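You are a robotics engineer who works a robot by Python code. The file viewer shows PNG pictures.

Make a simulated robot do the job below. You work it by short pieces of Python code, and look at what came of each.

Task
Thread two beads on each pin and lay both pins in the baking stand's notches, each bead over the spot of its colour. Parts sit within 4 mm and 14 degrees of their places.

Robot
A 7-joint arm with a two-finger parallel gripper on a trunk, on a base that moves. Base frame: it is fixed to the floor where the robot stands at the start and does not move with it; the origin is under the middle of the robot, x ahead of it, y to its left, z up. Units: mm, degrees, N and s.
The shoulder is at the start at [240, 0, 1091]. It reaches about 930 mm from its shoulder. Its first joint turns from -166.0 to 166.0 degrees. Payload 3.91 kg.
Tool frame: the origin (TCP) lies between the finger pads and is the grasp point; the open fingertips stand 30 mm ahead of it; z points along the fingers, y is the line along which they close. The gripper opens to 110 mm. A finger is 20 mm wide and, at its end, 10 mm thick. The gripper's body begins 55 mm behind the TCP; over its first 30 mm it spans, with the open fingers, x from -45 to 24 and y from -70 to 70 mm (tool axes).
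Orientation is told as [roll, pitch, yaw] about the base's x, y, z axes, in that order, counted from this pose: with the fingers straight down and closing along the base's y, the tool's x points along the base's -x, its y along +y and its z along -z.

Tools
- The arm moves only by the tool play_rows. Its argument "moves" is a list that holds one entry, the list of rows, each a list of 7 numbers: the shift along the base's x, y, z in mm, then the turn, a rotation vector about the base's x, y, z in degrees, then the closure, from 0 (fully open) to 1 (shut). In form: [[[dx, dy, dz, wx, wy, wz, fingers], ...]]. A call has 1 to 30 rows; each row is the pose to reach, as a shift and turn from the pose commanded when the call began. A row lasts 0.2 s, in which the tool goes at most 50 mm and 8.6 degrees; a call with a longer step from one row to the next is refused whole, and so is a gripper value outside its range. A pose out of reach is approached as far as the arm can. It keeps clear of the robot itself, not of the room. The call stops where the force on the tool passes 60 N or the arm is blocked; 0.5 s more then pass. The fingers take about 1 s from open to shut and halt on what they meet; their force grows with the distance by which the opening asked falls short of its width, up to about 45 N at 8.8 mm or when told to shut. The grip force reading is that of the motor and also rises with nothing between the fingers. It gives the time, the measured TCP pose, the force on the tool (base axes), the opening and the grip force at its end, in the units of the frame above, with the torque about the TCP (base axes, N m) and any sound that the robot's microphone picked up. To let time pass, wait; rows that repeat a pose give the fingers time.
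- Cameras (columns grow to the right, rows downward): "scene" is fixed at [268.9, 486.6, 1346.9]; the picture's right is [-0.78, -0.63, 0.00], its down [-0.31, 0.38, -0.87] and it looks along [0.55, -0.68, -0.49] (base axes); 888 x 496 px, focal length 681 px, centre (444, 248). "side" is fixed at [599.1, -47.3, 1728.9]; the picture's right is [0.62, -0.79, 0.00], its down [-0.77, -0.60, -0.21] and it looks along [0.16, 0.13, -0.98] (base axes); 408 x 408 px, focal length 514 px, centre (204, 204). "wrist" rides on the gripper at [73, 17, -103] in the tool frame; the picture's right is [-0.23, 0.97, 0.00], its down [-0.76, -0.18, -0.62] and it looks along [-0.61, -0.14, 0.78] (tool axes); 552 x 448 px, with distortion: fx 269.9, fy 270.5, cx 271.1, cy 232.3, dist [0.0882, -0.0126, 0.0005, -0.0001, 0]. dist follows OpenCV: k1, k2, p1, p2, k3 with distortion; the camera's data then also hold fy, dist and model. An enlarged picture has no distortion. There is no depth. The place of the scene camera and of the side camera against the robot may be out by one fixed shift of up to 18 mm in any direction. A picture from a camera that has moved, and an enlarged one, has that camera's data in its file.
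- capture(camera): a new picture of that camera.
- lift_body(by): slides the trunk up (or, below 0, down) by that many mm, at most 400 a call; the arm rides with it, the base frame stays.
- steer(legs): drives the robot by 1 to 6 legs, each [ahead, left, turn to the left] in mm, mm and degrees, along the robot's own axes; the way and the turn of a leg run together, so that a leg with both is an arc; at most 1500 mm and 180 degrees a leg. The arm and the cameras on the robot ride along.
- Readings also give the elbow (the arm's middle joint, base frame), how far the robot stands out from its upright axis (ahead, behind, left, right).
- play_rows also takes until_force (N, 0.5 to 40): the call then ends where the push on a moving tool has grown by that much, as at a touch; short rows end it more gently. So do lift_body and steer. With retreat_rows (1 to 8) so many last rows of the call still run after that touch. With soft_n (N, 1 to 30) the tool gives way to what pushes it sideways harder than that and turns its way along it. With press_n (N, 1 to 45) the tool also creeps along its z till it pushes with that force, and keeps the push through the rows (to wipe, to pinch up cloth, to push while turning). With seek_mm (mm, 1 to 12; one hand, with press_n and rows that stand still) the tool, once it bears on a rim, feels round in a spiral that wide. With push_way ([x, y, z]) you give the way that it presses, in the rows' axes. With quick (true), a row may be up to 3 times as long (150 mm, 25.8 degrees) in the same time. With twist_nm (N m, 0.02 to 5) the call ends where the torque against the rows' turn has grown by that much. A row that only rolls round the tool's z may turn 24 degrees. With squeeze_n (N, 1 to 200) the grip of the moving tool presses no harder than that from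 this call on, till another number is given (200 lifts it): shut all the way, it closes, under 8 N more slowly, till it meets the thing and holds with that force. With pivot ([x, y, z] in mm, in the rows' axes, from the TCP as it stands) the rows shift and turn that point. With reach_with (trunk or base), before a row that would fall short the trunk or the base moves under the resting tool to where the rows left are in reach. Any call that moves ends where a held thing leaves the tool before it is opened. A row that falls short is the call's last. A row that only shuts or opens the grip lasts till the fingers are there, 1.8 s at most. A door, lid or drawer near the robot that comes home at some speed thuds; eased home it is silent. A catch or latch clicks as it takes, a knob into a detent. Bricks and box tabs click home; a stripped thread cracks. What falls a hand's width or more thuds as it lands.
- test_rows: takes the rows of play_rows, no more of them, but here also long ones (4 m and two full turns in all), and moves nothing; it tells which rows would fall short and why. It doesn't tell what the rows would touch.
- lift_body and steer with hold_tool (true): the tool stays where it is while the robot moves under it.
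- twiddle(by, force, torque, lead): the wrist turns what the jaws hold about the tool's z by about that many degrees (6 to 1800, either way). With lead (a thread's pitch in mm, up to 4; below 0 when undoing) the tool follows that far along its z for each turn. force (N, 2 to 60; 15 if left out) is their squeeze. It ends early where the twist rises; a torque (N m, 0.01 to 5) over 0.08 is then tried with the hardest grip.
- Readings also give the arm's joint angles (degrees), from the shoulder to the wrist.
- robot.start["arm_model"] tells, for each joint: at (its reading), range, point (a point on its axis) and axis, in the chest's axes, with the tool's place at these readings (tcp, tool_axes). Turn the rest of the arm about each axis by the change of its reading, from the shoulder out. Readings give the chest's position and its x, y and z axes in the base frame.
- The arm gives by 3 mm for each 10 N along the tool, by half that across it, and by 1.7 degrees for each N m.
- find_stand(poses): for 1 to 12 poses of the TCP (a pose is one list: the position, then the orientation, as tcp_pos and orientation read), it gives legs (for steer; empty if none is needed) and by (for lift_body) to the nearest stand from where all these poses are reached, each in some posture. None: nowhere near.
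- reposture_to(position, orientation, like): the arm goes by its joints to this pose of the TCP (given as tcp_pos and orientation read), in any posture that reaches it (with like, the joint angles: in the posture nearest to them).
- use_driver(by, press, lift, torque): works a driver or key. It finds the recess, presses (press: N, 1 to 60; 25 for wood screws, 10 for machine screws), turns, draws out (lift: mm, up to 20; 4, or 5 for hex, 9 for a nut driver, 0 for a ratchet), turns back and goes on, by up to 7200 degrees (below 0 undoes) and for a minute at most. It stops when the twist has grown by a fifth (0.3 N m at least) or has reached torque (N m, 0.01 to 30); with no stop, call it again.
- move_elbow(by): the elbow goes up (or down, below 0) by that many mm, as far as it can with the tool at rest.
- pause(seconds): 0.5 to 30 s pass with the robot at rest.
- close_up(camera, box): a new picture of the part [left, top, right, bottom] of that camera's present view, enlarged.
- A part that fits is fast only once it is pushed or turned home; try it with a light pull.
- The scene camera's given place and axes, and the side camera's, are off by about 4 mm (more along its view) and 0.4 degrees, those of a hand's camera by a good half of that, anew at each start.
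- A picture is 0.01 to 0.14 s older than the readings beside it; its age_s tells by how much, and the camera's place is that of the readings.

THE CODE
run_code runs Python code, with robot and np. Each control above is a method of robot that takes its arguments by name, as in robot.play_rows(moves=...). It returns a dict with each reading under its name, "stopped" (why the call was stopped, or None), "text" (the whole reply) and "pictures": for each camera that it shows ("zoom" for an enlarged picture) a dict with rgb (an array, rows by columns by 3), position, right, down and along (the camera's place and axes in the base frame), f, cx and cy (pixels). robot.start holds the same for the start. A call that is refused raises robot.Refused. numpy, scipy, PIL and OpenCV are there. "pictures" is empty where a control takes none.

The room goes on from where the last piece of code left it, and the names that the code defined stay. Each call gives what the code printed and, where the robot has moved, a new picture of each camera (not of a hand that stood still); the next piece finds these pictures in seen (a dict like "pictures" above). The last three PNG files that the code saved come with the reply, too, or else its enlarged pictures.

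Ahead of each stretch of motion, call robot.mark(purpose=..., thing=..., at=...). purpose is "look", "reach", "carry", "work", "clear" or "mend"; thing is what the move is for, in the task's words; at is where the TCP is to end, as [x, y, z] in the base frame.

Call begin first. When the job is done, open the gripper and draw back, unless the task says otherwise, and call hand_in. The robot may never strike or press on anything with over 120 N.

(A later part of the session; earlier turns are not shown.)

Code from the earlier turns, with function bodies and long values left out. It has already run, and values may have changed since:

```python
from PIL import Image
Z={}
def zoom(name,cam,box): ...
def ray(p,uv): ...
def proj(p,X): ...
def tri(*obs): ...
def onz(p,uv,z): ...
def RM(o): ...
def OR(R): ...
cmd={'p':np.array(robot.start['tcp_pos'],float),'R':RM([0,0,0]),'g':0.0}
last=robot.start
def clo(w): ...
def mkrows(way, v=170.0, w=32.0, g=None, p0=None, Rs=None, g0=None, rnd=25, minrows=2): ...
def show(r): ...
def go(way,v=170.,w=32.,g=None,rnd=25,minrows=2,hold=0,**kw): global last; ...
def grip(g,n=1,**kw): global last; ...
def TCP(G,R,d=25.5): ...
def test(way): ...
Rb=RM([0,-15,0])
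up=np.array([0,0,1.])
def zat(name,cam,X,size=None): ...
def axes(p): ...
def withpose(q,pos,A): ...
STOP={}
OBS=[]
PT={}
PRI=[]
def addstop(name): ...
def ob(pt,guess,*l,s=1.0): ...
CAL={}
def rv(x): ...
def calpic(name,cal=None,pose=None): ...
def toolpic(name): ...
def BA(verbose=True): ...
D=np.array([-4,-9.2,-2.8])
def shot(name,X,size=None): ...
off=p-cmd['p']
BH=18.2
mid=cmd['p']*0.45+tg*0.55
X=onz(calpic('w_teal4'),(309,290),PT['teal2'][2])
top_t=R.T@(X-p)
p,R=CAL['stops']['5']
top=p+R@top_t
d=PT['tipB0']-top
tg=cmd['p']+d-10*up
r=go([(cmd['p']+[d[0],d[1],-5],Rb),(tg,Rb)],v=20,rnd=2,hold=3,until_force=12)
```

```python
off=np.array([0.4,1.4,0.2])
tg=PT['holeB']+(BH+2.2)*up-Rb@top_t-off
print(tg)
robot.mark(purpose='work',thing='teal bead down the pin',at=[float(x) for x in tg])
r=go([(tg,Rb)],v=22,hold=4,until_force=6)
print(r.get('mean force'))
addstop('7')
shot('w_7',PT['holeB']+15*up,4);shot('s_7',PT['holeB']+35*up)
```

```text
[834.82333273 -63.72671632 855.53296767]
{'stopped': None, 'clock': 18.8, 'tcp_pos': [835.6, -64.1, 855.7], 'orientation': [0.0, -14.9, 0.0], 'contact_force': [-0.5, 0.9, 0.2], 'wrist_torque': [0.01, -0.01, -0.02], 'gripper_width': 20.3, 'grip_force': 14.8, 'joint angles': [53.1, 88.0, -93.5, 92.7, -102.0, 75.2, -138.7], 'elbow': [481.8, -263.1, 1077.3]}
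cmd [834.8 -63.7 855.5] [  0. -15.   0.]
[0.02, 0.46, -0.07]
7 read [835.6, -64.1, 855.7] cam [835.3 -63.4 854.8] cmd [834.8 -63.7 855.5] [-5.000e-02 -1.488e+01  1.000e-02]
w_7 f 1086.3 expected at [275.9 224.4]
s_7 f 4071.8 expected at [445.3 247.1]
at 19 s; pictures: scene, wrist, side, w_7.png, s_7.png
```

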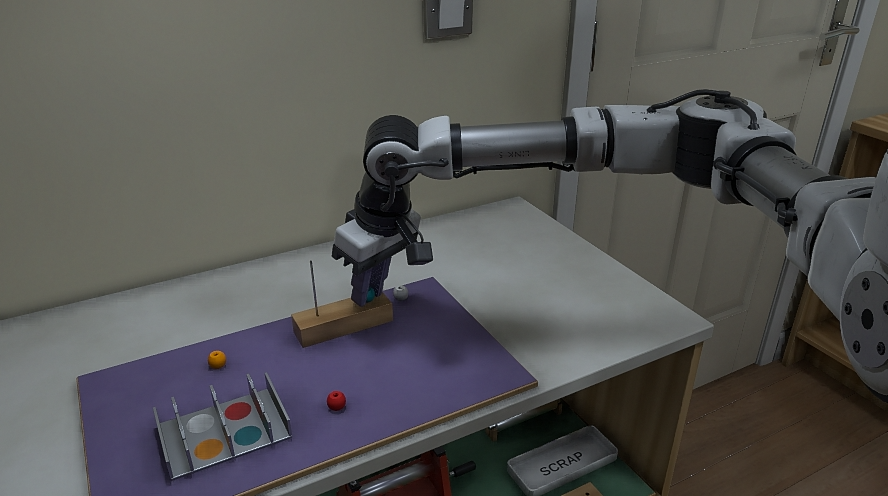

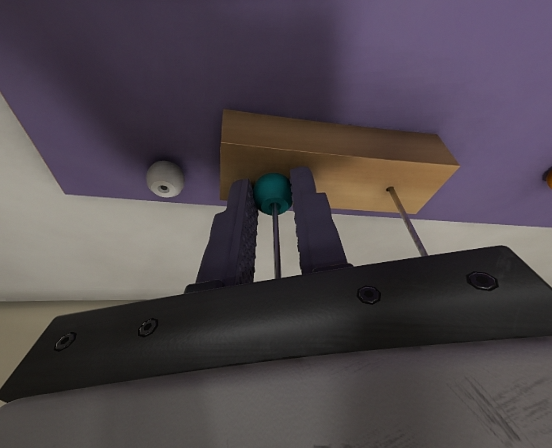

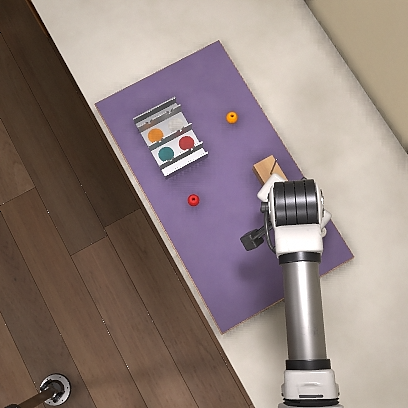

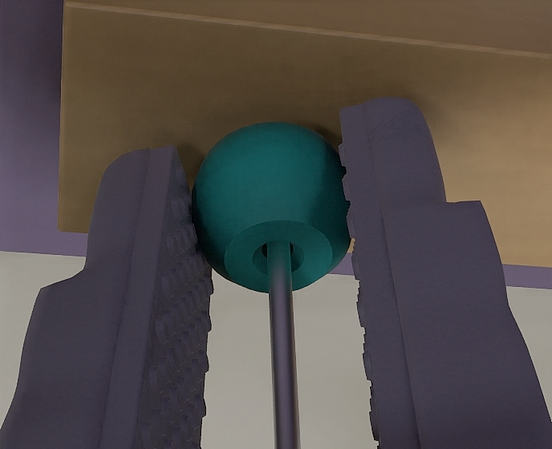

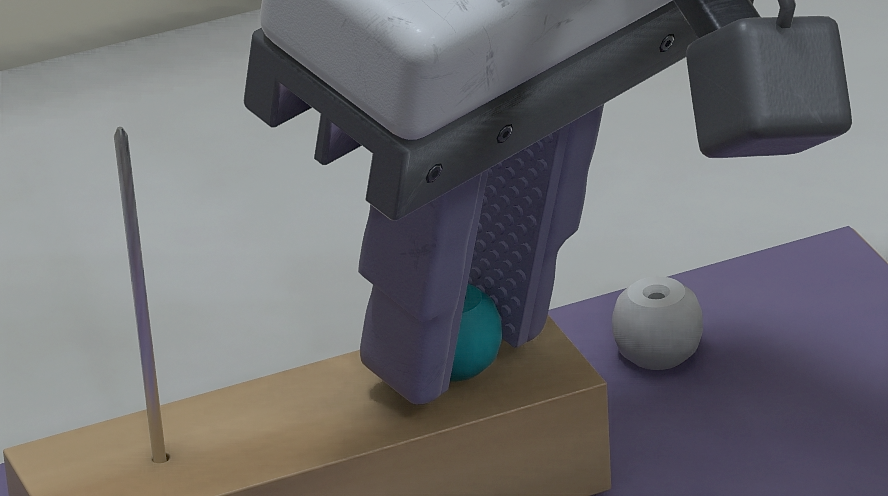

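```python
robot.mark(purpose='clear',thing='teal bead',at=[float(x) for x in cmd['p']])
grip(clo(44))
shot('w_8',PT['holeB']+15*up,4);shot('s_8',PT['holeB']+35*up)
a=np.hstack([Z['w_7']['rgb'][100:320,170:380],Z['w_8']['rgb'][100:320,170:380],Z['s_7']['rgb'][230:450,400:560],Z['s_8']['rgb'][230:450,400:560]])
Image.fromarray((255*(a/255.)**0.6).astype(np.uint8)).resize((1480,440),Image.BICUBIC).save('cmp.png')
```

```text
{'stopped': None, 'clock': 19.6, 'tcp_pos': [835.6, -64.2, 855.7], 'orientation': [0.0, -14.9, 0.0], 'contact_force': [-0.3, -0.6, -0.3], 'wrist_torque': [0.02, -0.02, -0.01], 'gripper_width': 43.9, 'grip_force': 0.1, 'joint angles': [53.1, 88.0, -93.5, 92.7, -102.0, 75.2, -138.7], 'elbow': [481.8, -263.1, 1077.3]}
w_8 f 1086.3 expected at [276.7 224.8]
s_8 f 4071.8 expected at [445.3 247.1]
at 20 s; pictures: scene, wrist, side, w_8.png, s_8.png, cmp.png
```

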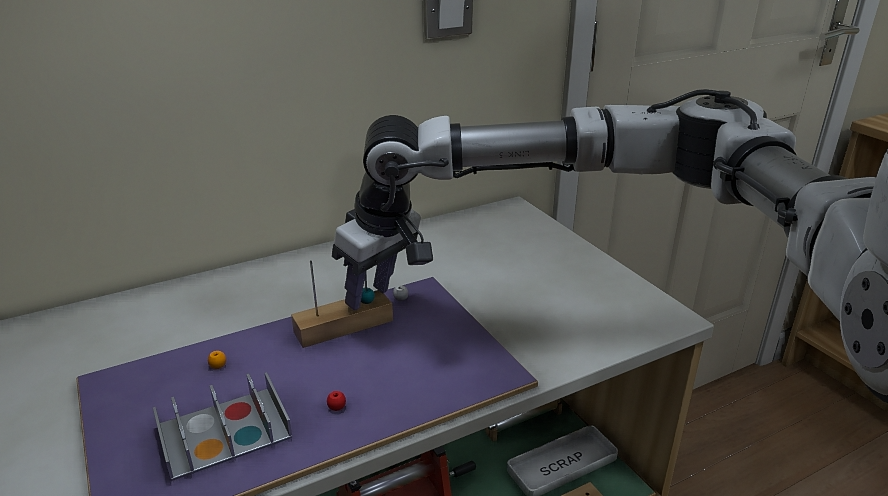

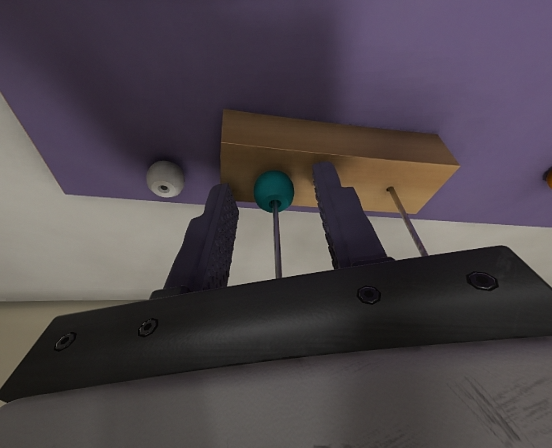

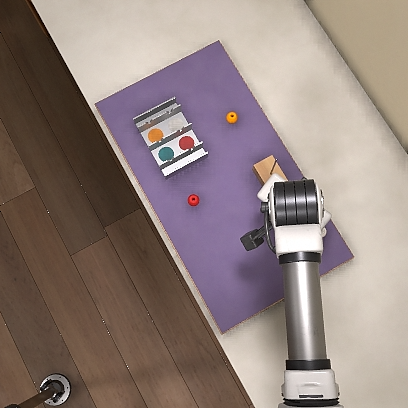

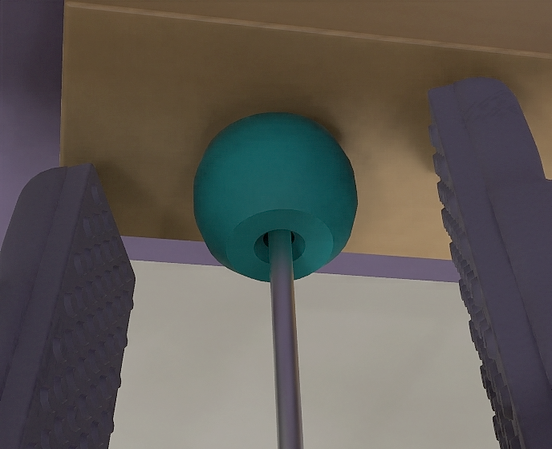

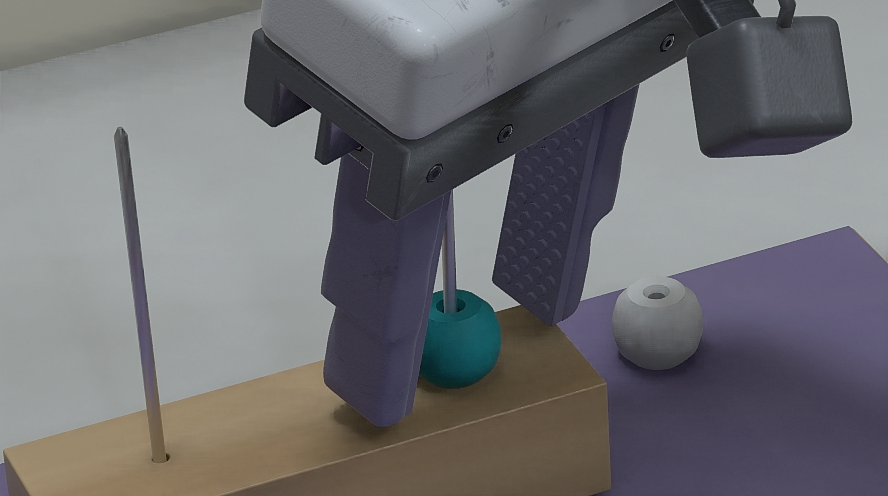

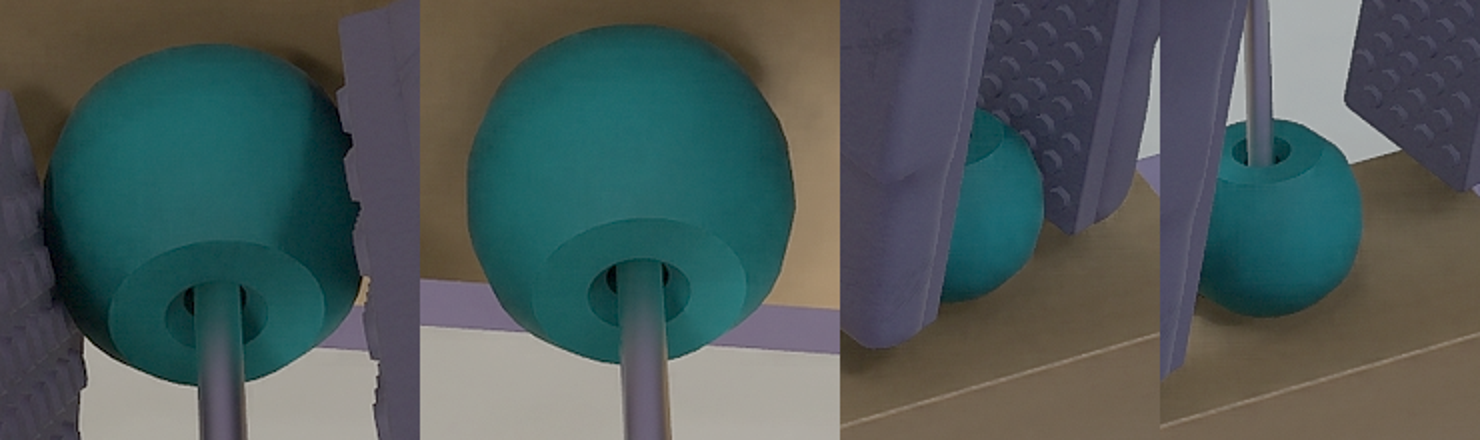

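```python
YAW=-22.6
Rr=RM([0,-15,YAW])
print(PT['red'],proj(seen['scene'],PT['red']-D))
off=np.array([0.2,0.3,0.2])
tg=TCP(PT['red']-9*up,Rr)-off
robot.mark(purpose='reach',thing='red bead',at=[float(x) for x in tg])
r=go([(cmd['p']+[-55,0,28],Rb),(tg+48*up,Rr),(tg,Rr)],v=120,rnd=20,hold=1)
addstop('9');CAL['stops']['9']=STOP['9']
shot('w_9',PT['red']-5*up,4);shot('s_9',PT['red'])
for n in('w_9','s_9'): print(n,proj(calpic(n),PT['red']).round(1))
```

```text
[746.16718588  85.9008797  807.31737474] [335.9445699  394.74690388]
{'stopped': None, 'clock': 22.9, 'tcp_pos': [740.2, 90.0, 822.4], 'orientation': [0.0, -15.2, -22.5], 'contact_force': [0.0, -0.8, 0.4], 'wrist_torque': [0.03, 0.02, 0.02], 'gripper_width': 43.9, 'grip_force': 0.0, 'joint angles': [41.5, 86.4, -98.3, 110.3, -111.5, 84.2, -86.5], 'elbow': [530.7, -206.8, 1063.8]}
cmd [739.9  88.1 822.7] [  0.  -15.  -22.6]
9 read [740.2, 90.0, 822.4] cam [740.9  91.  822. ] cmd [739.9  88.1 822.7] [ -0.03 -15.19 -22.45]
w_9 f 1087.0 expected at [274.4 224.4]
s_9 f 4071.8 expected at [443.7 249.4]
w_9 [295.4 255.6]
s_9 [442.2 250. ]
at 23 s; pictures: scene, wrist, side, w_9.png, s_9.png
```

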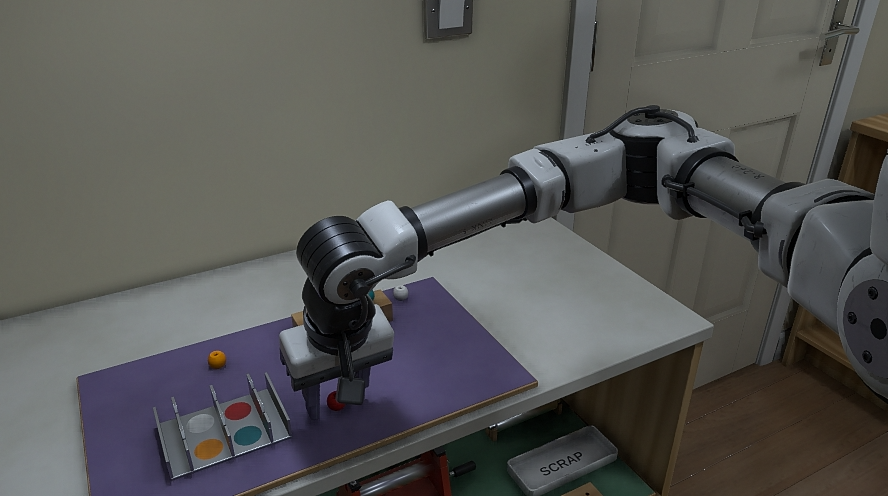

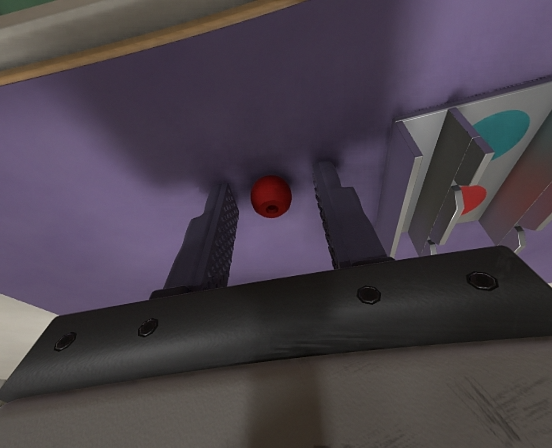

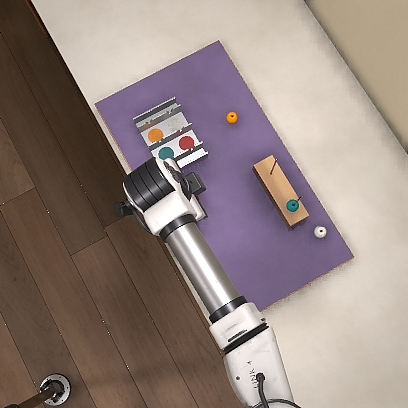

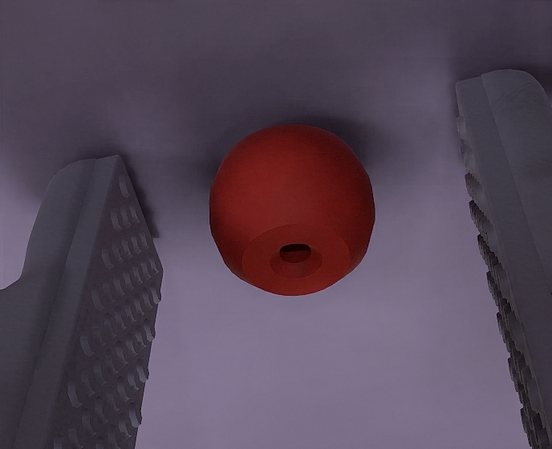

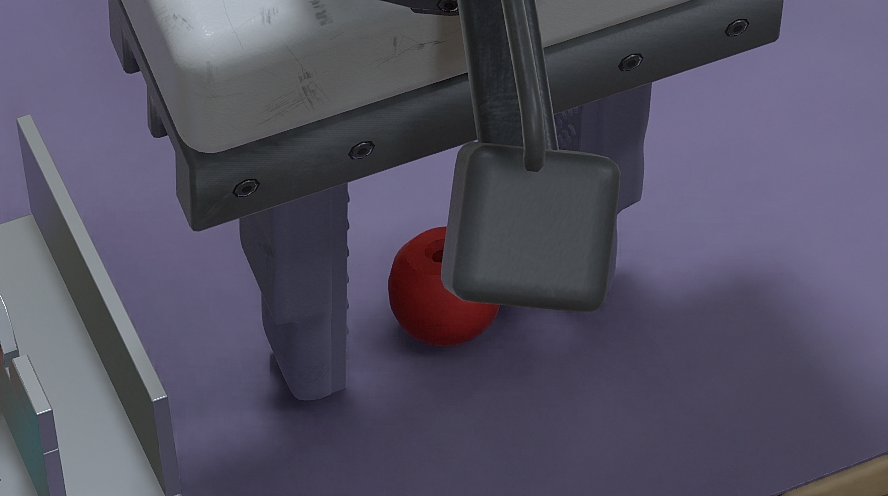

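```python
ob('red',0,('w_9',(296.5,261)))
shot('w_9s',(PT['WRn']+PT['W3n'])/2,4)
BA(False)
print([proj(calpic('w_9s'),PT[k]).round(1) for k in('WRn','W3n')])
p,R=CAL['stops']['9'];bt=R.T@(PT['red']-p);print(bt)
def shift_grip(d,g,**kw):
    global last
    r=robot.play_rows(moves=[[[*map(float,d),0,0,0,cmd['g']+0.04],[*map(float,d),0,0,0,g]]],**kw)
    cmd['g']=g;cmd['p']=cmd['p']+d;last=r;show(r);return r
shift_grip(R[:,1]*bt[1]+0.4*up,1.0,squeeze_n=18)
addstop('10');CAL['stops']['10']=STOP['10']
shot('w_10',PT['red']-5*up)
print(proj(calpic('w_10'),PT['red']).round(1))
```

```text
w_9s f 1112.3 expected at [281.7 224. ]
cost 11.8 big []
stop 6 [834.4 -60.6 912.1] [-3.000e-02 -1.487e+01  1.000e-02]
stop 7 [835.2 -63.7 855.3] [-5.000e-02 -1.488e+01  1.000e-02]
stop 9 [740.1  89.8 822.1] [ -0.03 -15.19 -22.45]
[array([192.8, 236.7]), array([457.2, 223.8])]
[-3.28106516 -1.32707318 16.09348615]
{'stopped': None, 'clock': 24.9, 'tcp_pos': [740.6, 88.6, 822.7], 'orientation': [0.0, -15.2, -22.5], 'contact_force': [-0.3, -0.3, -1.0], 'wrist_torque': [0.0, 0.01, -0.01], 'gripper_width': 20.0, 'grip_force': 17.5, 'joint angles': [41.7, 86.5, -98.2, 110.5, -111.4, 84.2, -86.5], 'elbow': [530.5, -212.7, 1064.1]}
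10 read [740.6, 88.6, 822.7] cam [739.6  90.9 823.7] cmd [739.4  86.9 823.1] [ -0.06 -15.17 -22.46]
w_10 f 1623.5 expected at [273.  220.1]
[305.4 264.1]
at 25 s; pictures: scene, wrist, side, w_9s.png, w_10.png
```

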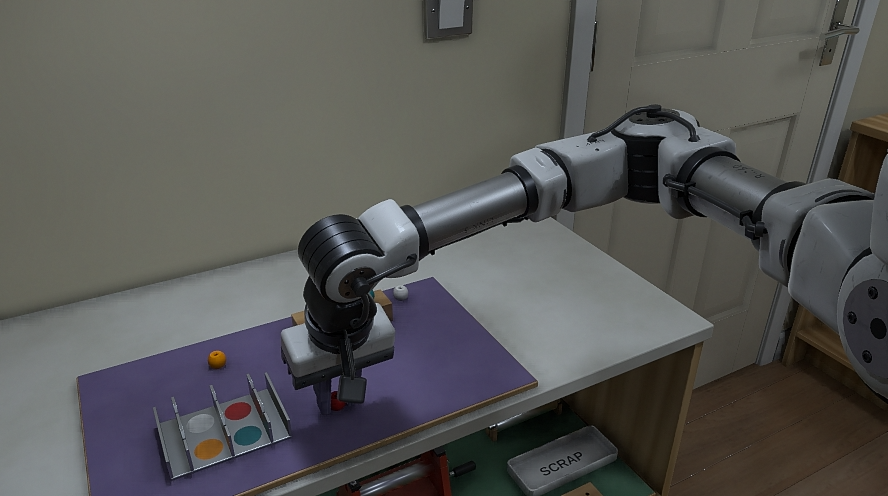

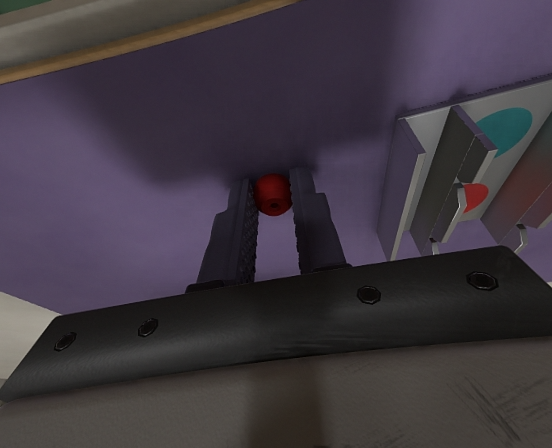

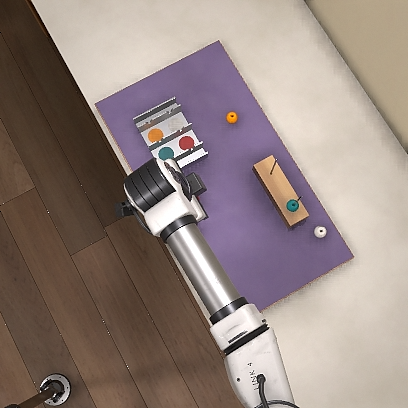

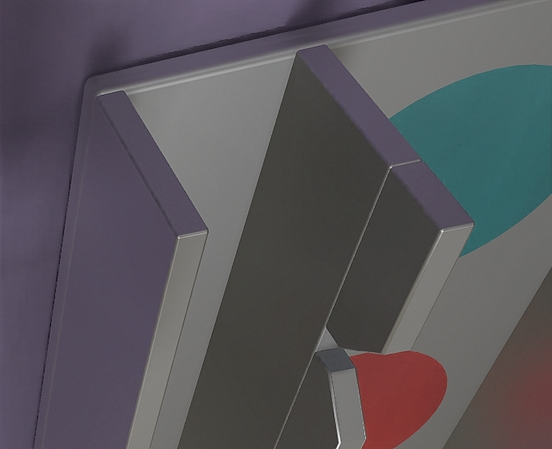

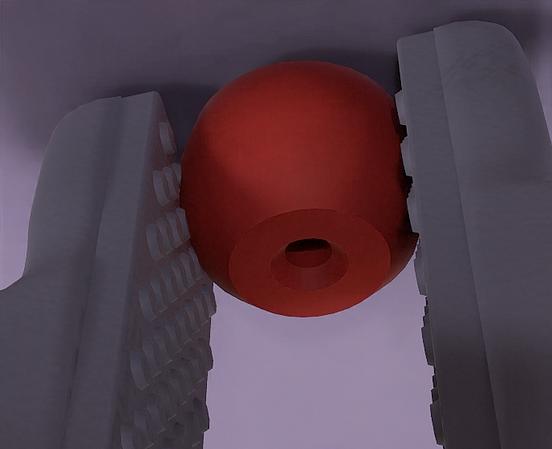

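```python
ob('WRn',0,('w_9s',(193,233.5)),s=1.5);ob('W3n',0,('w_9s',(458,226.5)),s=1.5)
BA(False)
q=calpic('w_9s')
for z in (811,812,813,814): print(z,proj(q,[*PT['W3n'][:2],z]).round(1))
p,R=CAL['stops']['9'];p10=p+R[:,1]*bt[1]+0.4*up
X=onz(calpic('w_10',pose=(p10,R)),(309.3,263.5),PT['red'][2]);top_r=R.T@(X-p10);print(X,PT['red'],top_r)
off=np.array([0.5,1.4,-0.3])
tg=PT['tipA0']+(10+BH)*up-Rr@top_r-off
robot.mark(purpose='carry',thing='red bead',at=[float(x) for x in tg])
mid=cmd['p']*0.4+tg*0.6;mid[2]=tg[2]+8
r=go([(cmd['p']+35*up,Rr),(mid,Rr),(tg,Rr)],v=130,rnd=22,hold=2)
addstop('11');CAL['stops']['11']=STOP['11'];p,R=STOP['11']
shot('w_11',PT['tipA0']+13*up,5);shot('s_11',PT['tipA0']+5*up);shot('w_11o',PT['orange'])
for n in('w_11','s_11'): print(n,proj(calpic(n),PT['tipA0']).round(1),proj(calpic(n),p+R@top_r).round(1))
print(proj(calpic('w_11o'),PT['orange']).round(1),p+R@top_r-PT['tipA0'])
```

```text
cost 12.3 big []
stop 7 [835.2 -63.7 855.3] [-5.000e-02 -1.488e+01  1.000e-02]
stop 9 [740.1  89.8 822.1] [ -0.03 -15.19 -22.45]
stop 10 [739.8  88.8 823.2] [ -0.06 -15.17 -22.46]
811 [392.5 146.2]
812 [397.6 152.4]
813 [402.7 158.7]
814 [407.9 165. ]
[745.7  86.2 807.4] [746.40241671  85.75825515 807.43180017] [-2.36476599  0.14594713 16.28154418]
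{'stopped': None, 'clock': 27.6, 'tcp_pos': [863.7, 5.1, 947.2], 'orientation': [0.0, -15.2, -22.5], 'contact_force': [0.1, 0.4, 0.2], 'wrist_torque': [0.01, -0.04, 0.0], 'gripper_width': 20.0, 'grip_force': 17.6, 'joint angles': [40.3, 95.2, -87.6, 85.3, -99.1, 87.0, -112.3], 'elbow': [533.3, -203.7, 1125.0]}
cmd [862.1   5.1 948.8] [  0.  -15.  -22.6]
11 read [863.7, 5.1, 947.2] cam [864.3   5.4 947.3] cmd [862.1   5.1 948.8] [ 1.000e-02 -1.516e+01 -2.247e+01]
w_11 f 1359.7 expected at [274.6 222.9]
s_11 f 4071.8 expected at [443.1 247.9]
w_11o f 1716.3 expected at [276.9 142.8]
w_11 [282.8 150.4] [293.9 338.9]
s_11 [442.7 265.2] [432.7 147.9]
[297.6 142.2] [ 0.78391712 -1.32927404 27.44929109]
at 28 s; pictures: scene, wrist, side, w_11.png, s_11.png, w_11o.png
```

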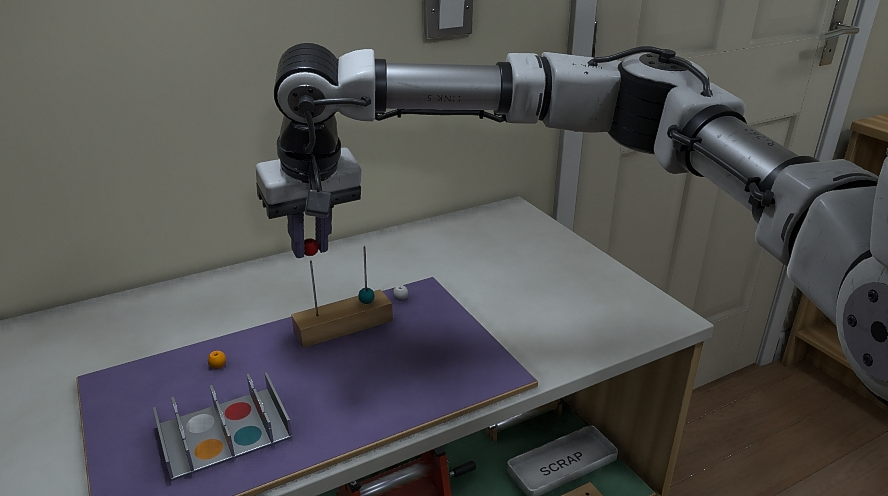

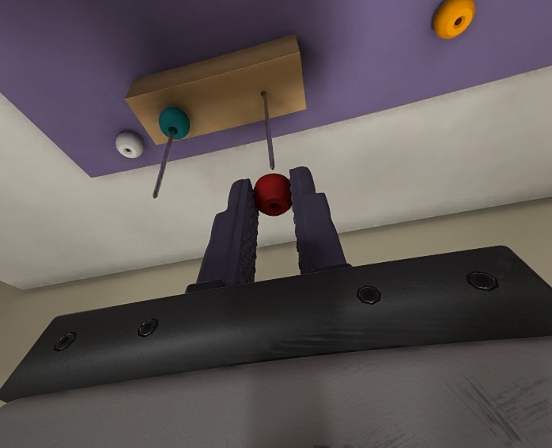

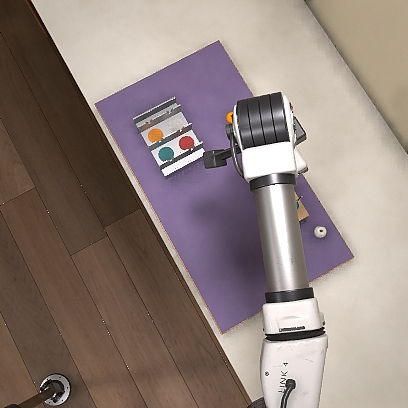

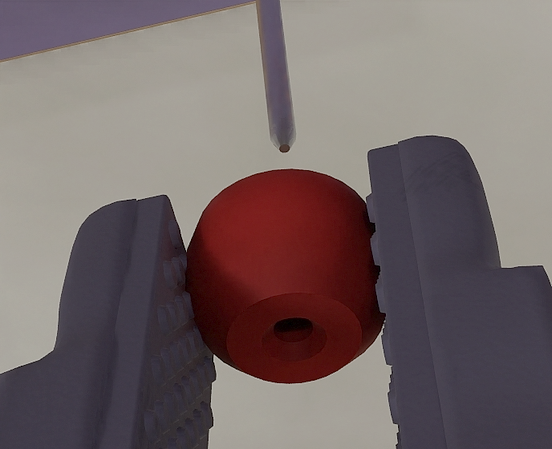

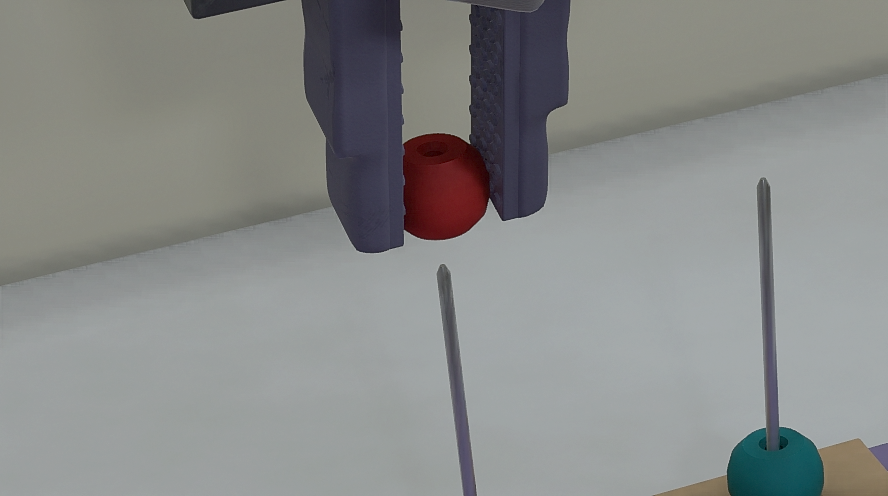

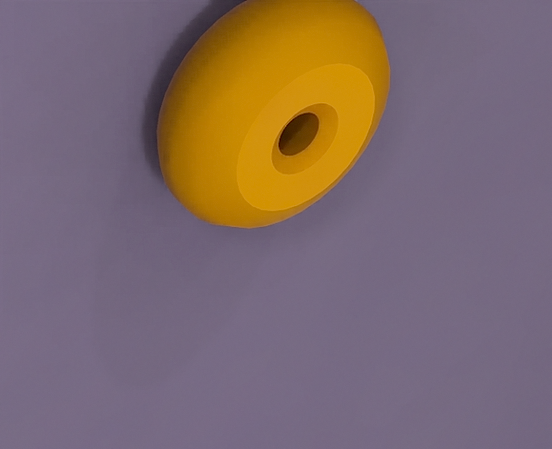

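```python
ob('tipA0',0,('w_11',(284.3,148.5)));ob('orange',0,('w_11o',(305,138.5)),s=2)
ob('@red',top_r,('w_11',(294,338.5)),('s_11',(434.7,149.5)))
top_r0=top_r.copy();PRI.append(lambda P:[(P['@red']-top_r0)@(Rr.T@up)/0.4])
BA(False)
p,R=CAL['stops']['11'];top_r=PT['@red']
top=p+R@top_r;d=PT['tipA0']-top;print(top_r,top,d)
assert np.abs(d[:2]).max()<2.5
tg=cmd['p']+(PT['holeA']+(BH+2.0)*up-top)
robot.mark(purpose='work',thing='red bead down the pin',at=[float(x) for x in tg])
r=go([(cmd['p']+[d[0],d[1],-5],Rr),(cmd['p']+d,Rr),(tg,Rr)],v=22,rnd=2,hold=1,until_force=6)
addstop('12')
shot('w_12',PT['holeA']+15*up,4);shot('s_12',PT['holeA']+35*up)
```

```text
cost 13.9 big []
stop 9 [740.1  89.9 822.1] [ -0.03 -15.19 -22.45]
stop 10 [739.8  88.8 823.2] [ -0.06 -15.17 -22.46]
stop 11 [863.5   4.9 947.5] [-1.000e-02 -1.517e+01 -2.247e+01]
[-2.36601978  0.14575386 16.40813028] [869.64242058   2.5113293  932.32820673] [ -1.11720033   1.79294515 -26.95886937]
{'stopped': None, 'clock': 32.8, 'tcp_pos': [861.3, 5.0, 856.5], 'orientation': [0.0, -15.3, -22.5], 'contact_force': [1.7, 0.4, -0.2], 'wrist_torque': [0.01, -0.03, -0.01], 'gripper_width': 19.6, 'grip_force': 16.8, 'joint angles': [40.6, 89.0, -93.7, 86.4, -105.1, 80.7, -110.0], 'elbow': [535.1, -207.0, 1081.4]}
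cmd [861.9   5.1 856.1] [  0.  -15.  -22.6]
12 read [861.3, 5.0, 856.5] cam [862.5   7.4 857.3] cmd [861.9   5.1 856.1] [  0.03 -15.23 -22.45]
w_12 f 1086.3 expected at [277.  221.9]
s_12 f 4071.8 expected at [441.2 248.9]
at 33 s; pictures: scene, wrist, side, w_12.png, s_12.png
```

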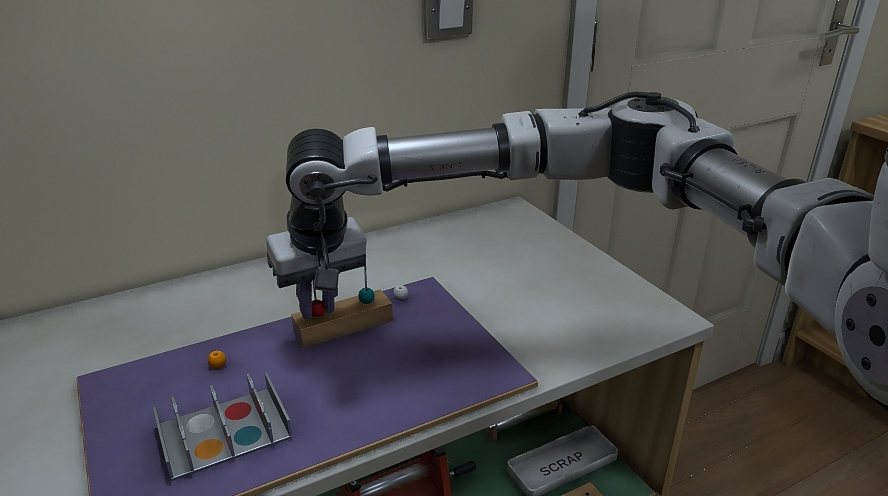

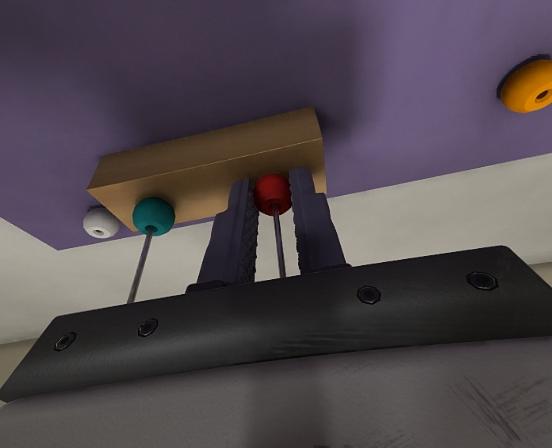

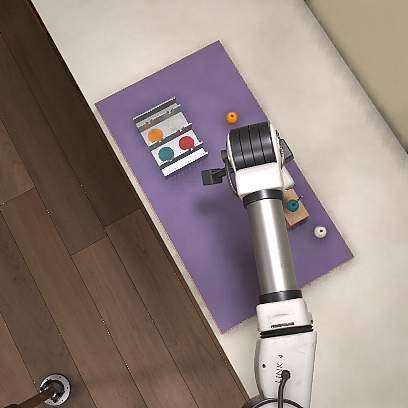

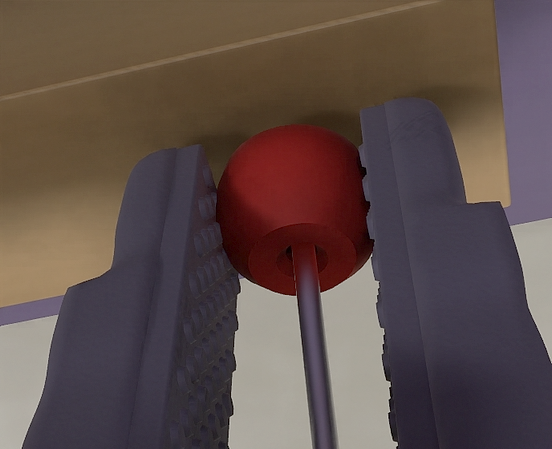

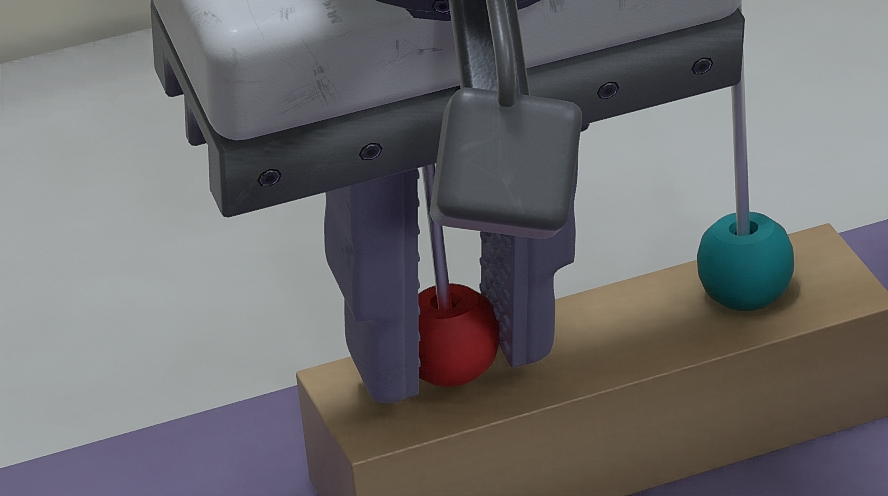

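```python
uu=PT['WLf']+PT['WLn']-PT['WRf']-PT['WRn'];uu[2]=0;uu/=np.linalg.norm(uu);nn=np.array([uu[1],-uu[0],0])
robot.mark(purpose='clear',thing='red bead',at=[float(x) for x in cmd['p']])
grip(clo(44))
off=np.array([0.6,1.2,-0.3])
tg=TCP(PT['orange']-9*up,Rr)-off
robot.mark(purpose='reach',thing='orange bead',at=[float(x) for x in tg])
r=go([(cmd['p']-42*nn+24*up,Rr),(tg+52*up,Rr),(tg,Rr)],v=110,rnd=16,hold=1)
addstop('13');CAL['stops']['13']=STOP['13']
shot('w_13',PT['orange']-5*up,4);print(proj(calpic('w_13'),PT['orange']).round(1))
shot('s_13',(PT['tipA0']+PT['tipB0'])/2-35*up);shot('d_13',(PT['tipA0']+PT['tipB0'])/2-40*up)
```

```text
{'stopped': None, 'clock': 33.6, 'tcp_pos': [861.2, 5.0, 856.4], 'orientation': [0.0, -15.2, -22.5], 'contact_force': [1.0, 0.0, -1.2], 'wrist_torque': [0.01, -0.02, 0.03], 'gripper_width': 44.0, 'grip_force': 0.0, 'joint angles': [40.6, 89.0, -93.7, 86.4, -105.1, 80.7, -110.0], 'elbow': [535.1, -207.0, 1081.4]}
{'stopped': None, 'clock': 36.6, 'tcp_pos': [912.1, 128.9, 823.7], 'orientation': [-0.1, -15.1, -22.5], 'contact_force': [0.7, -0.6, -0.5], 'wrist_torque': [0.03, -0.02, -0.01], 'gripper_width': 44.0, 'grip_force': 0.0, 'joint angles': [19.3, 86.0, -94.9, 65.5, -106.0, 78.8, -108.9], 'elbow': [587.9, -84.4, 1060.5]}
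cmd [911.6 130.1 823.4] [  0.  -15.  -22.6]
13 read [912.1, 128.9, 823.7] cam [912.8 129.5 824.5] cmd [911.6 130.1 823.4] [ -0.12 -15.09 -22.45]
w_13 f 1086.3 expected at [277.7 222.4]
[292.  263.1]
s_13 f 4071.8 expected at [445.3 247.3]
d_13 f 3081.6 expected at [202.8 201.1]
at 37 s; pictures: scene, wrist, side, w_13.png, s_13.png, d_13.png
```

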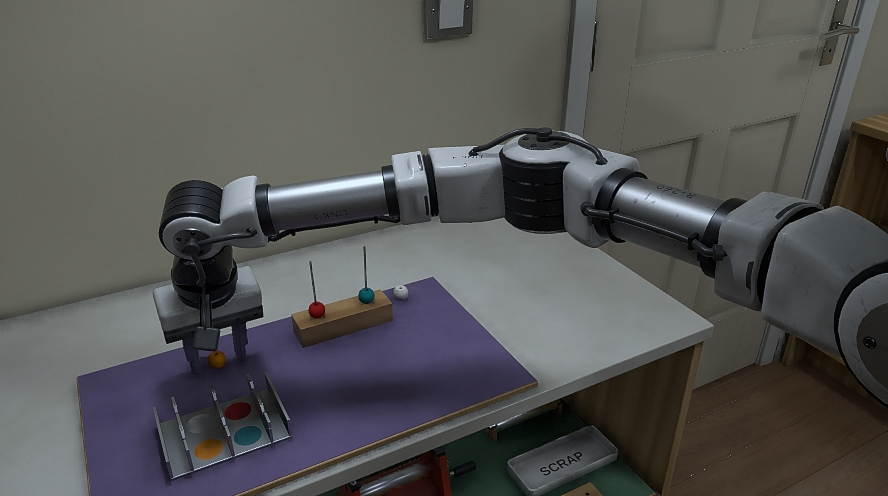

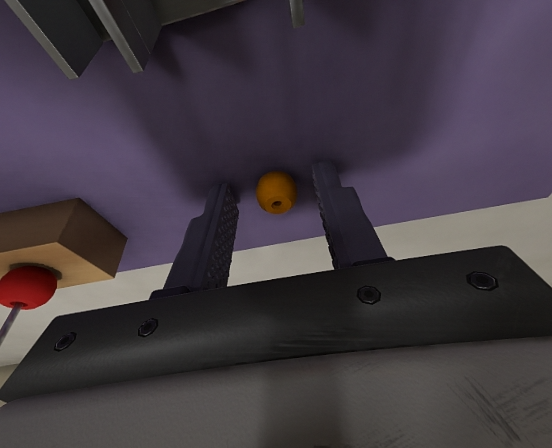

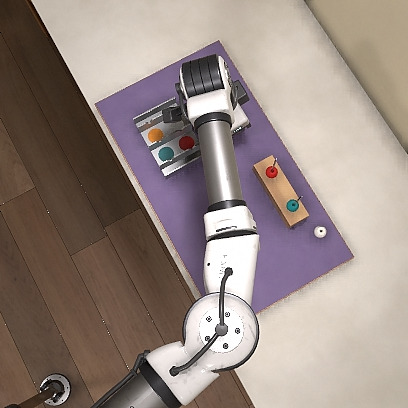

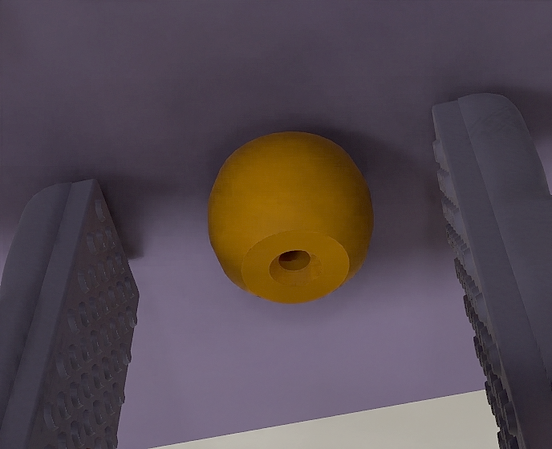

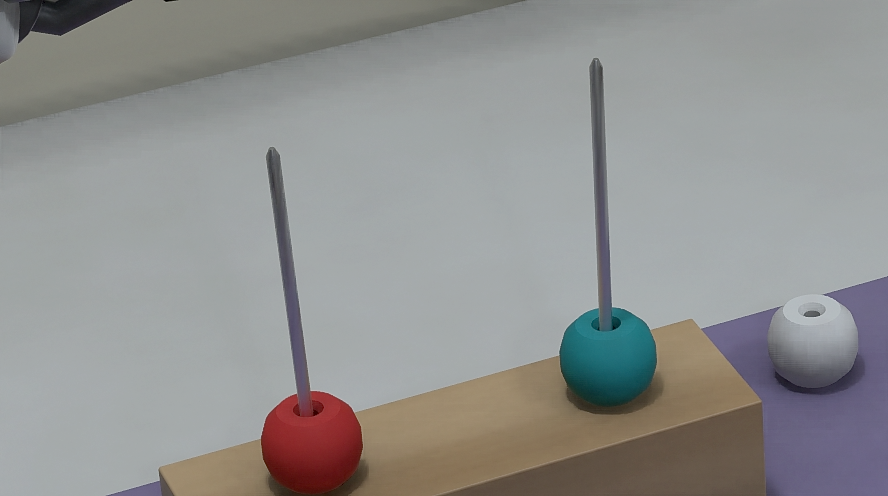

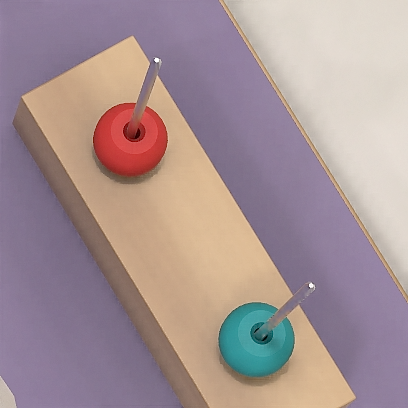

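```python
ob('orange',0,('w_13',(294.5,266.5)))
ob('tipA1',PT['tipA0'],('s_13',(272,148)),('d_13',(156.3,59.5)))
ob('tipB1',PT['tipB0'],('s_13',(595.7,59)),('d_13',(311.7,285)))
PRI.append(lambda P:[(P['tipA1'][2]-P['tipA0'][2])/0.1,(P['tipB1'][2]-P['tipB0'][2])/0.1])
shot('w_13s',(PT['WRf']+PT['W3f'])/2,4)
BA(False)
print([proj(calpic('w_13s'),PT[k]).round(1) for k in('WRf','W3f')])
for k in 'AB': print(k,PT['tip%s1'%k],PT['tip%s1'%k]-PT['hole'+k])
p,R=CAL['stops']['13'];bt=R.T@(PT['orange']-p);print(bt)
shift_grip(R[:,1]*bt[1],1.0,squeeze_n=18)
addstop('14');CAL['stops']['14']=STOP['14']
shot('w_14',PT['orange']-5*up);p14=p+R[:,1]*bt[1]
print(proj(calpic('w_14',pose=(p14,R)),PT['orange']).round(1))
```

```text
w_13s f 1137.8 expected at [272.1 220.5]
cost 14.4 big []
stop 11 [863.6   4.9 947.6] [ -0.   -15.17 -22.47]
stop 12 [861.9   5.8 856.6] [  0.03 -15.23 -22.45]
stop 13 [911.9 129.4 823.6] [ -0.12 -15.09 -22.45]
[array([161.2, 259.4]), array([412.9, 220.2])]
A [868.51672851   5.48888694 905.40854924] [-1.06044498  3.03740382 86.06042703]
B [843.17023858 -65.62650335 905.39206361] [ 0.47015921 -3.30963082 86.07346362]
[-1.93517845  1.86011768 17.26624251]
{'stopped': None, 'clock': 38.6, 'tcp_pos': [912.4, 130.9, 824.0], 'orientation': [-0.1, -15.1, -22.5], 'contact_force': [-0.6, 0.4, -0.6], 'wrist_torque': [0.04, 0.04, -0.01], 'gripper_width': 20.0, 'grip_force': 17.7, 'joint angles': [18.9, 86.0, -94.9, 65.1, -106.0, 78.8, -108.9], 'elbow': [592.5, -82.4, 1063.3]}
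14 read [912.4, 130.9, 824.0] cam [913.3 131.3 823.8] cmd [912.3 131.8 823.4] [ -0.16 -15.07 -22.47]
w_14 f 1623.5 expected at [273.9 221.5]
[294.4 277.4]
at 39 s; pictures: scene, wrist, side, w_13s.png, w_14.png
```

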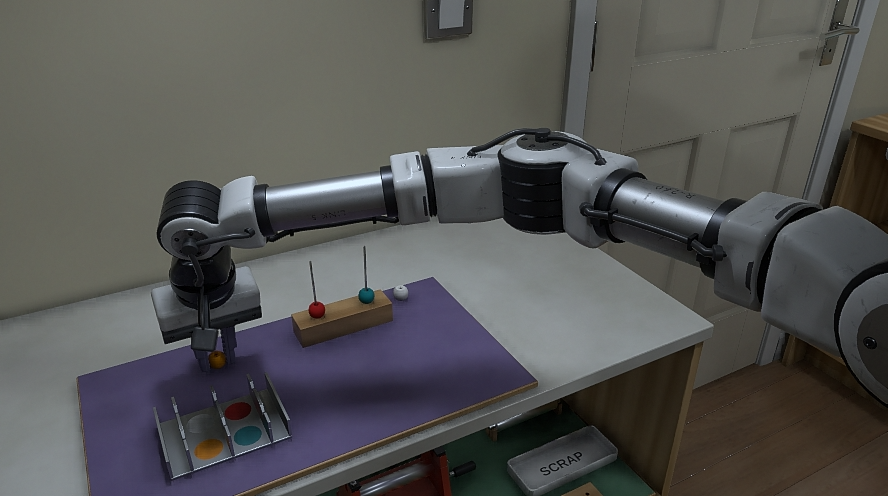

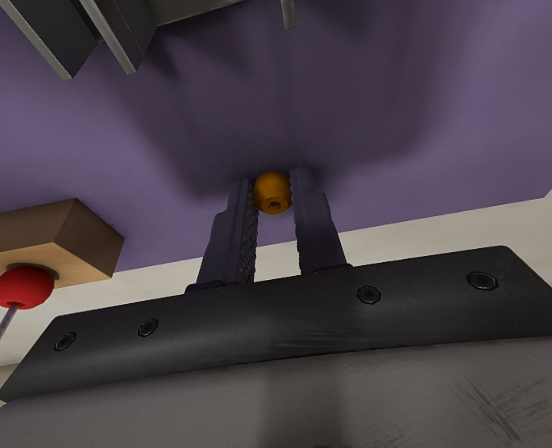

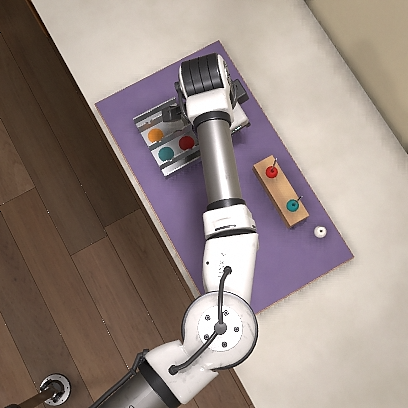

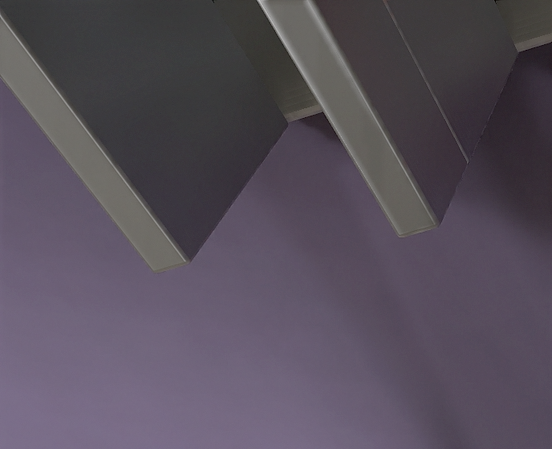

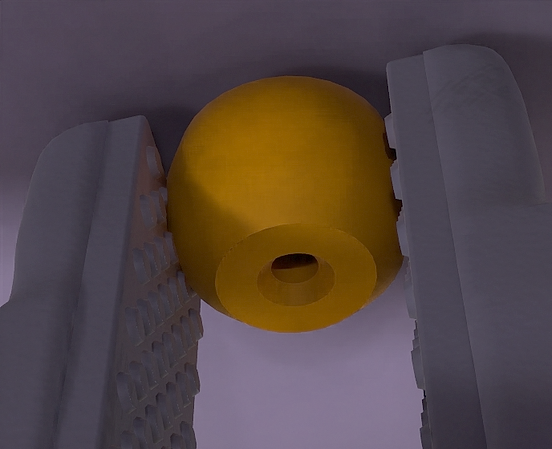

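```python
ob('WRf',0,('w_13s',(173,267.5)),s=2);ob('W3f',0,('w_13s',(420.5,232.5)),s=2)
BA(False)
p,R=CAL['stops']['13'];p14=p+R[:,1]*bt[1]+0.2*up
X=onz(calpic('w_14',pose=(p14,R)),(296,277.3),PT['orange'][2]);top_o=R.T@(X-p14);print(X,PT['orange'],top_o)
off=np.array([0.8,-0.6,-0.7])
tg=PT['tipB1']+(10+BH)*up-Rr@top_o-off
robot.mark(purpose='carry',thing='orange bead',at=[float(x) for x in tg])
m1=cmd['p']*0.8+tg*0.2;m1[2]=tg[2]+14
m2=cmd['p']*0.2+tg*0.8;m2[2]=tg[2]+12
r=go([(cmd['p']+45*up,Rr),(m1,Rr),(m2,Rr),(tg,Rr)],v=130,rnd=22,hold=2)
addstop('15');CAL['stops']['15']=STOP['15'];p,R=STOP['15']
shot('w_15',PT['tipB1']+13*up,5);shot('s_15',PT['tipB1']+5*up);shot('w_15w',PT['white'])
for n in('w_15','s_15'): print(n,proj(calpic(n),PT['tipB1']).round(1),proj(calpic(n),p+R@top_o).round(1))
print(proj(calpic('w_15w'),PT['white']).round(1),p+R@top_o-PT['tipB1'])
```

```text
cost 15.5 big []
stop 12 [861.9   5.8 856.6] [  0.03 -15.23 -22.45]
stop 13 [911.7 129.6 823.9] [ -0.11 -15.1  -22.46]
stop 14 [912.6 131.3 823.7] [ -0.16 -15.07 -22.47]
[918.8 128.7 807.4] [918.62513369 128.64245684 807.39438934] [-2.34197774  0.06512527 17.90594054]
{'stopped': None, 'clock': 42.2, 'tcp_pos': [837.5, -64.4, 951.3], 'orientation': [-0.1, -15.1, -22.5], 'contact_force': [0.5, -0.8, -0.7], 'wrist_torque': [0.04, -0.02, 0.01], 'gripper_width': 20.0, 'grip_force': 18.1, 'joint angles': [50.6, 94.4, -85.7, 91.8, -99.1, 87.6, -116.1], 'elbow': [494.4, -253.3, 1119.8]}
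cmd [836.  -62.5 950.9] [  0.  -15.  -22.6]
15 read [837.5, -64.4, 951.3] cam [836.6 -62.3 951. ] cmd [836.  -62.5 950.9] [ -0.14 -15.07 -22.45]
w_15 f 1359.7 expected at [274.5 221.2]
s_15 f 4071.8 expected at [445.4 244.5]
w_15w f 1650.4 expected at [276.5 219.1]
w_15 [281.8 145.5] [297.7 330.2]
s_15 [446.3 262. ] [439.2 144.9]
[282.3 218.1] [-1.18132368e-01  4.52653185e-06  2.90323001e+01]
at 42 s; pictures: scene, wrist, side, w_15.png, s_15.png, w_15w.png
```

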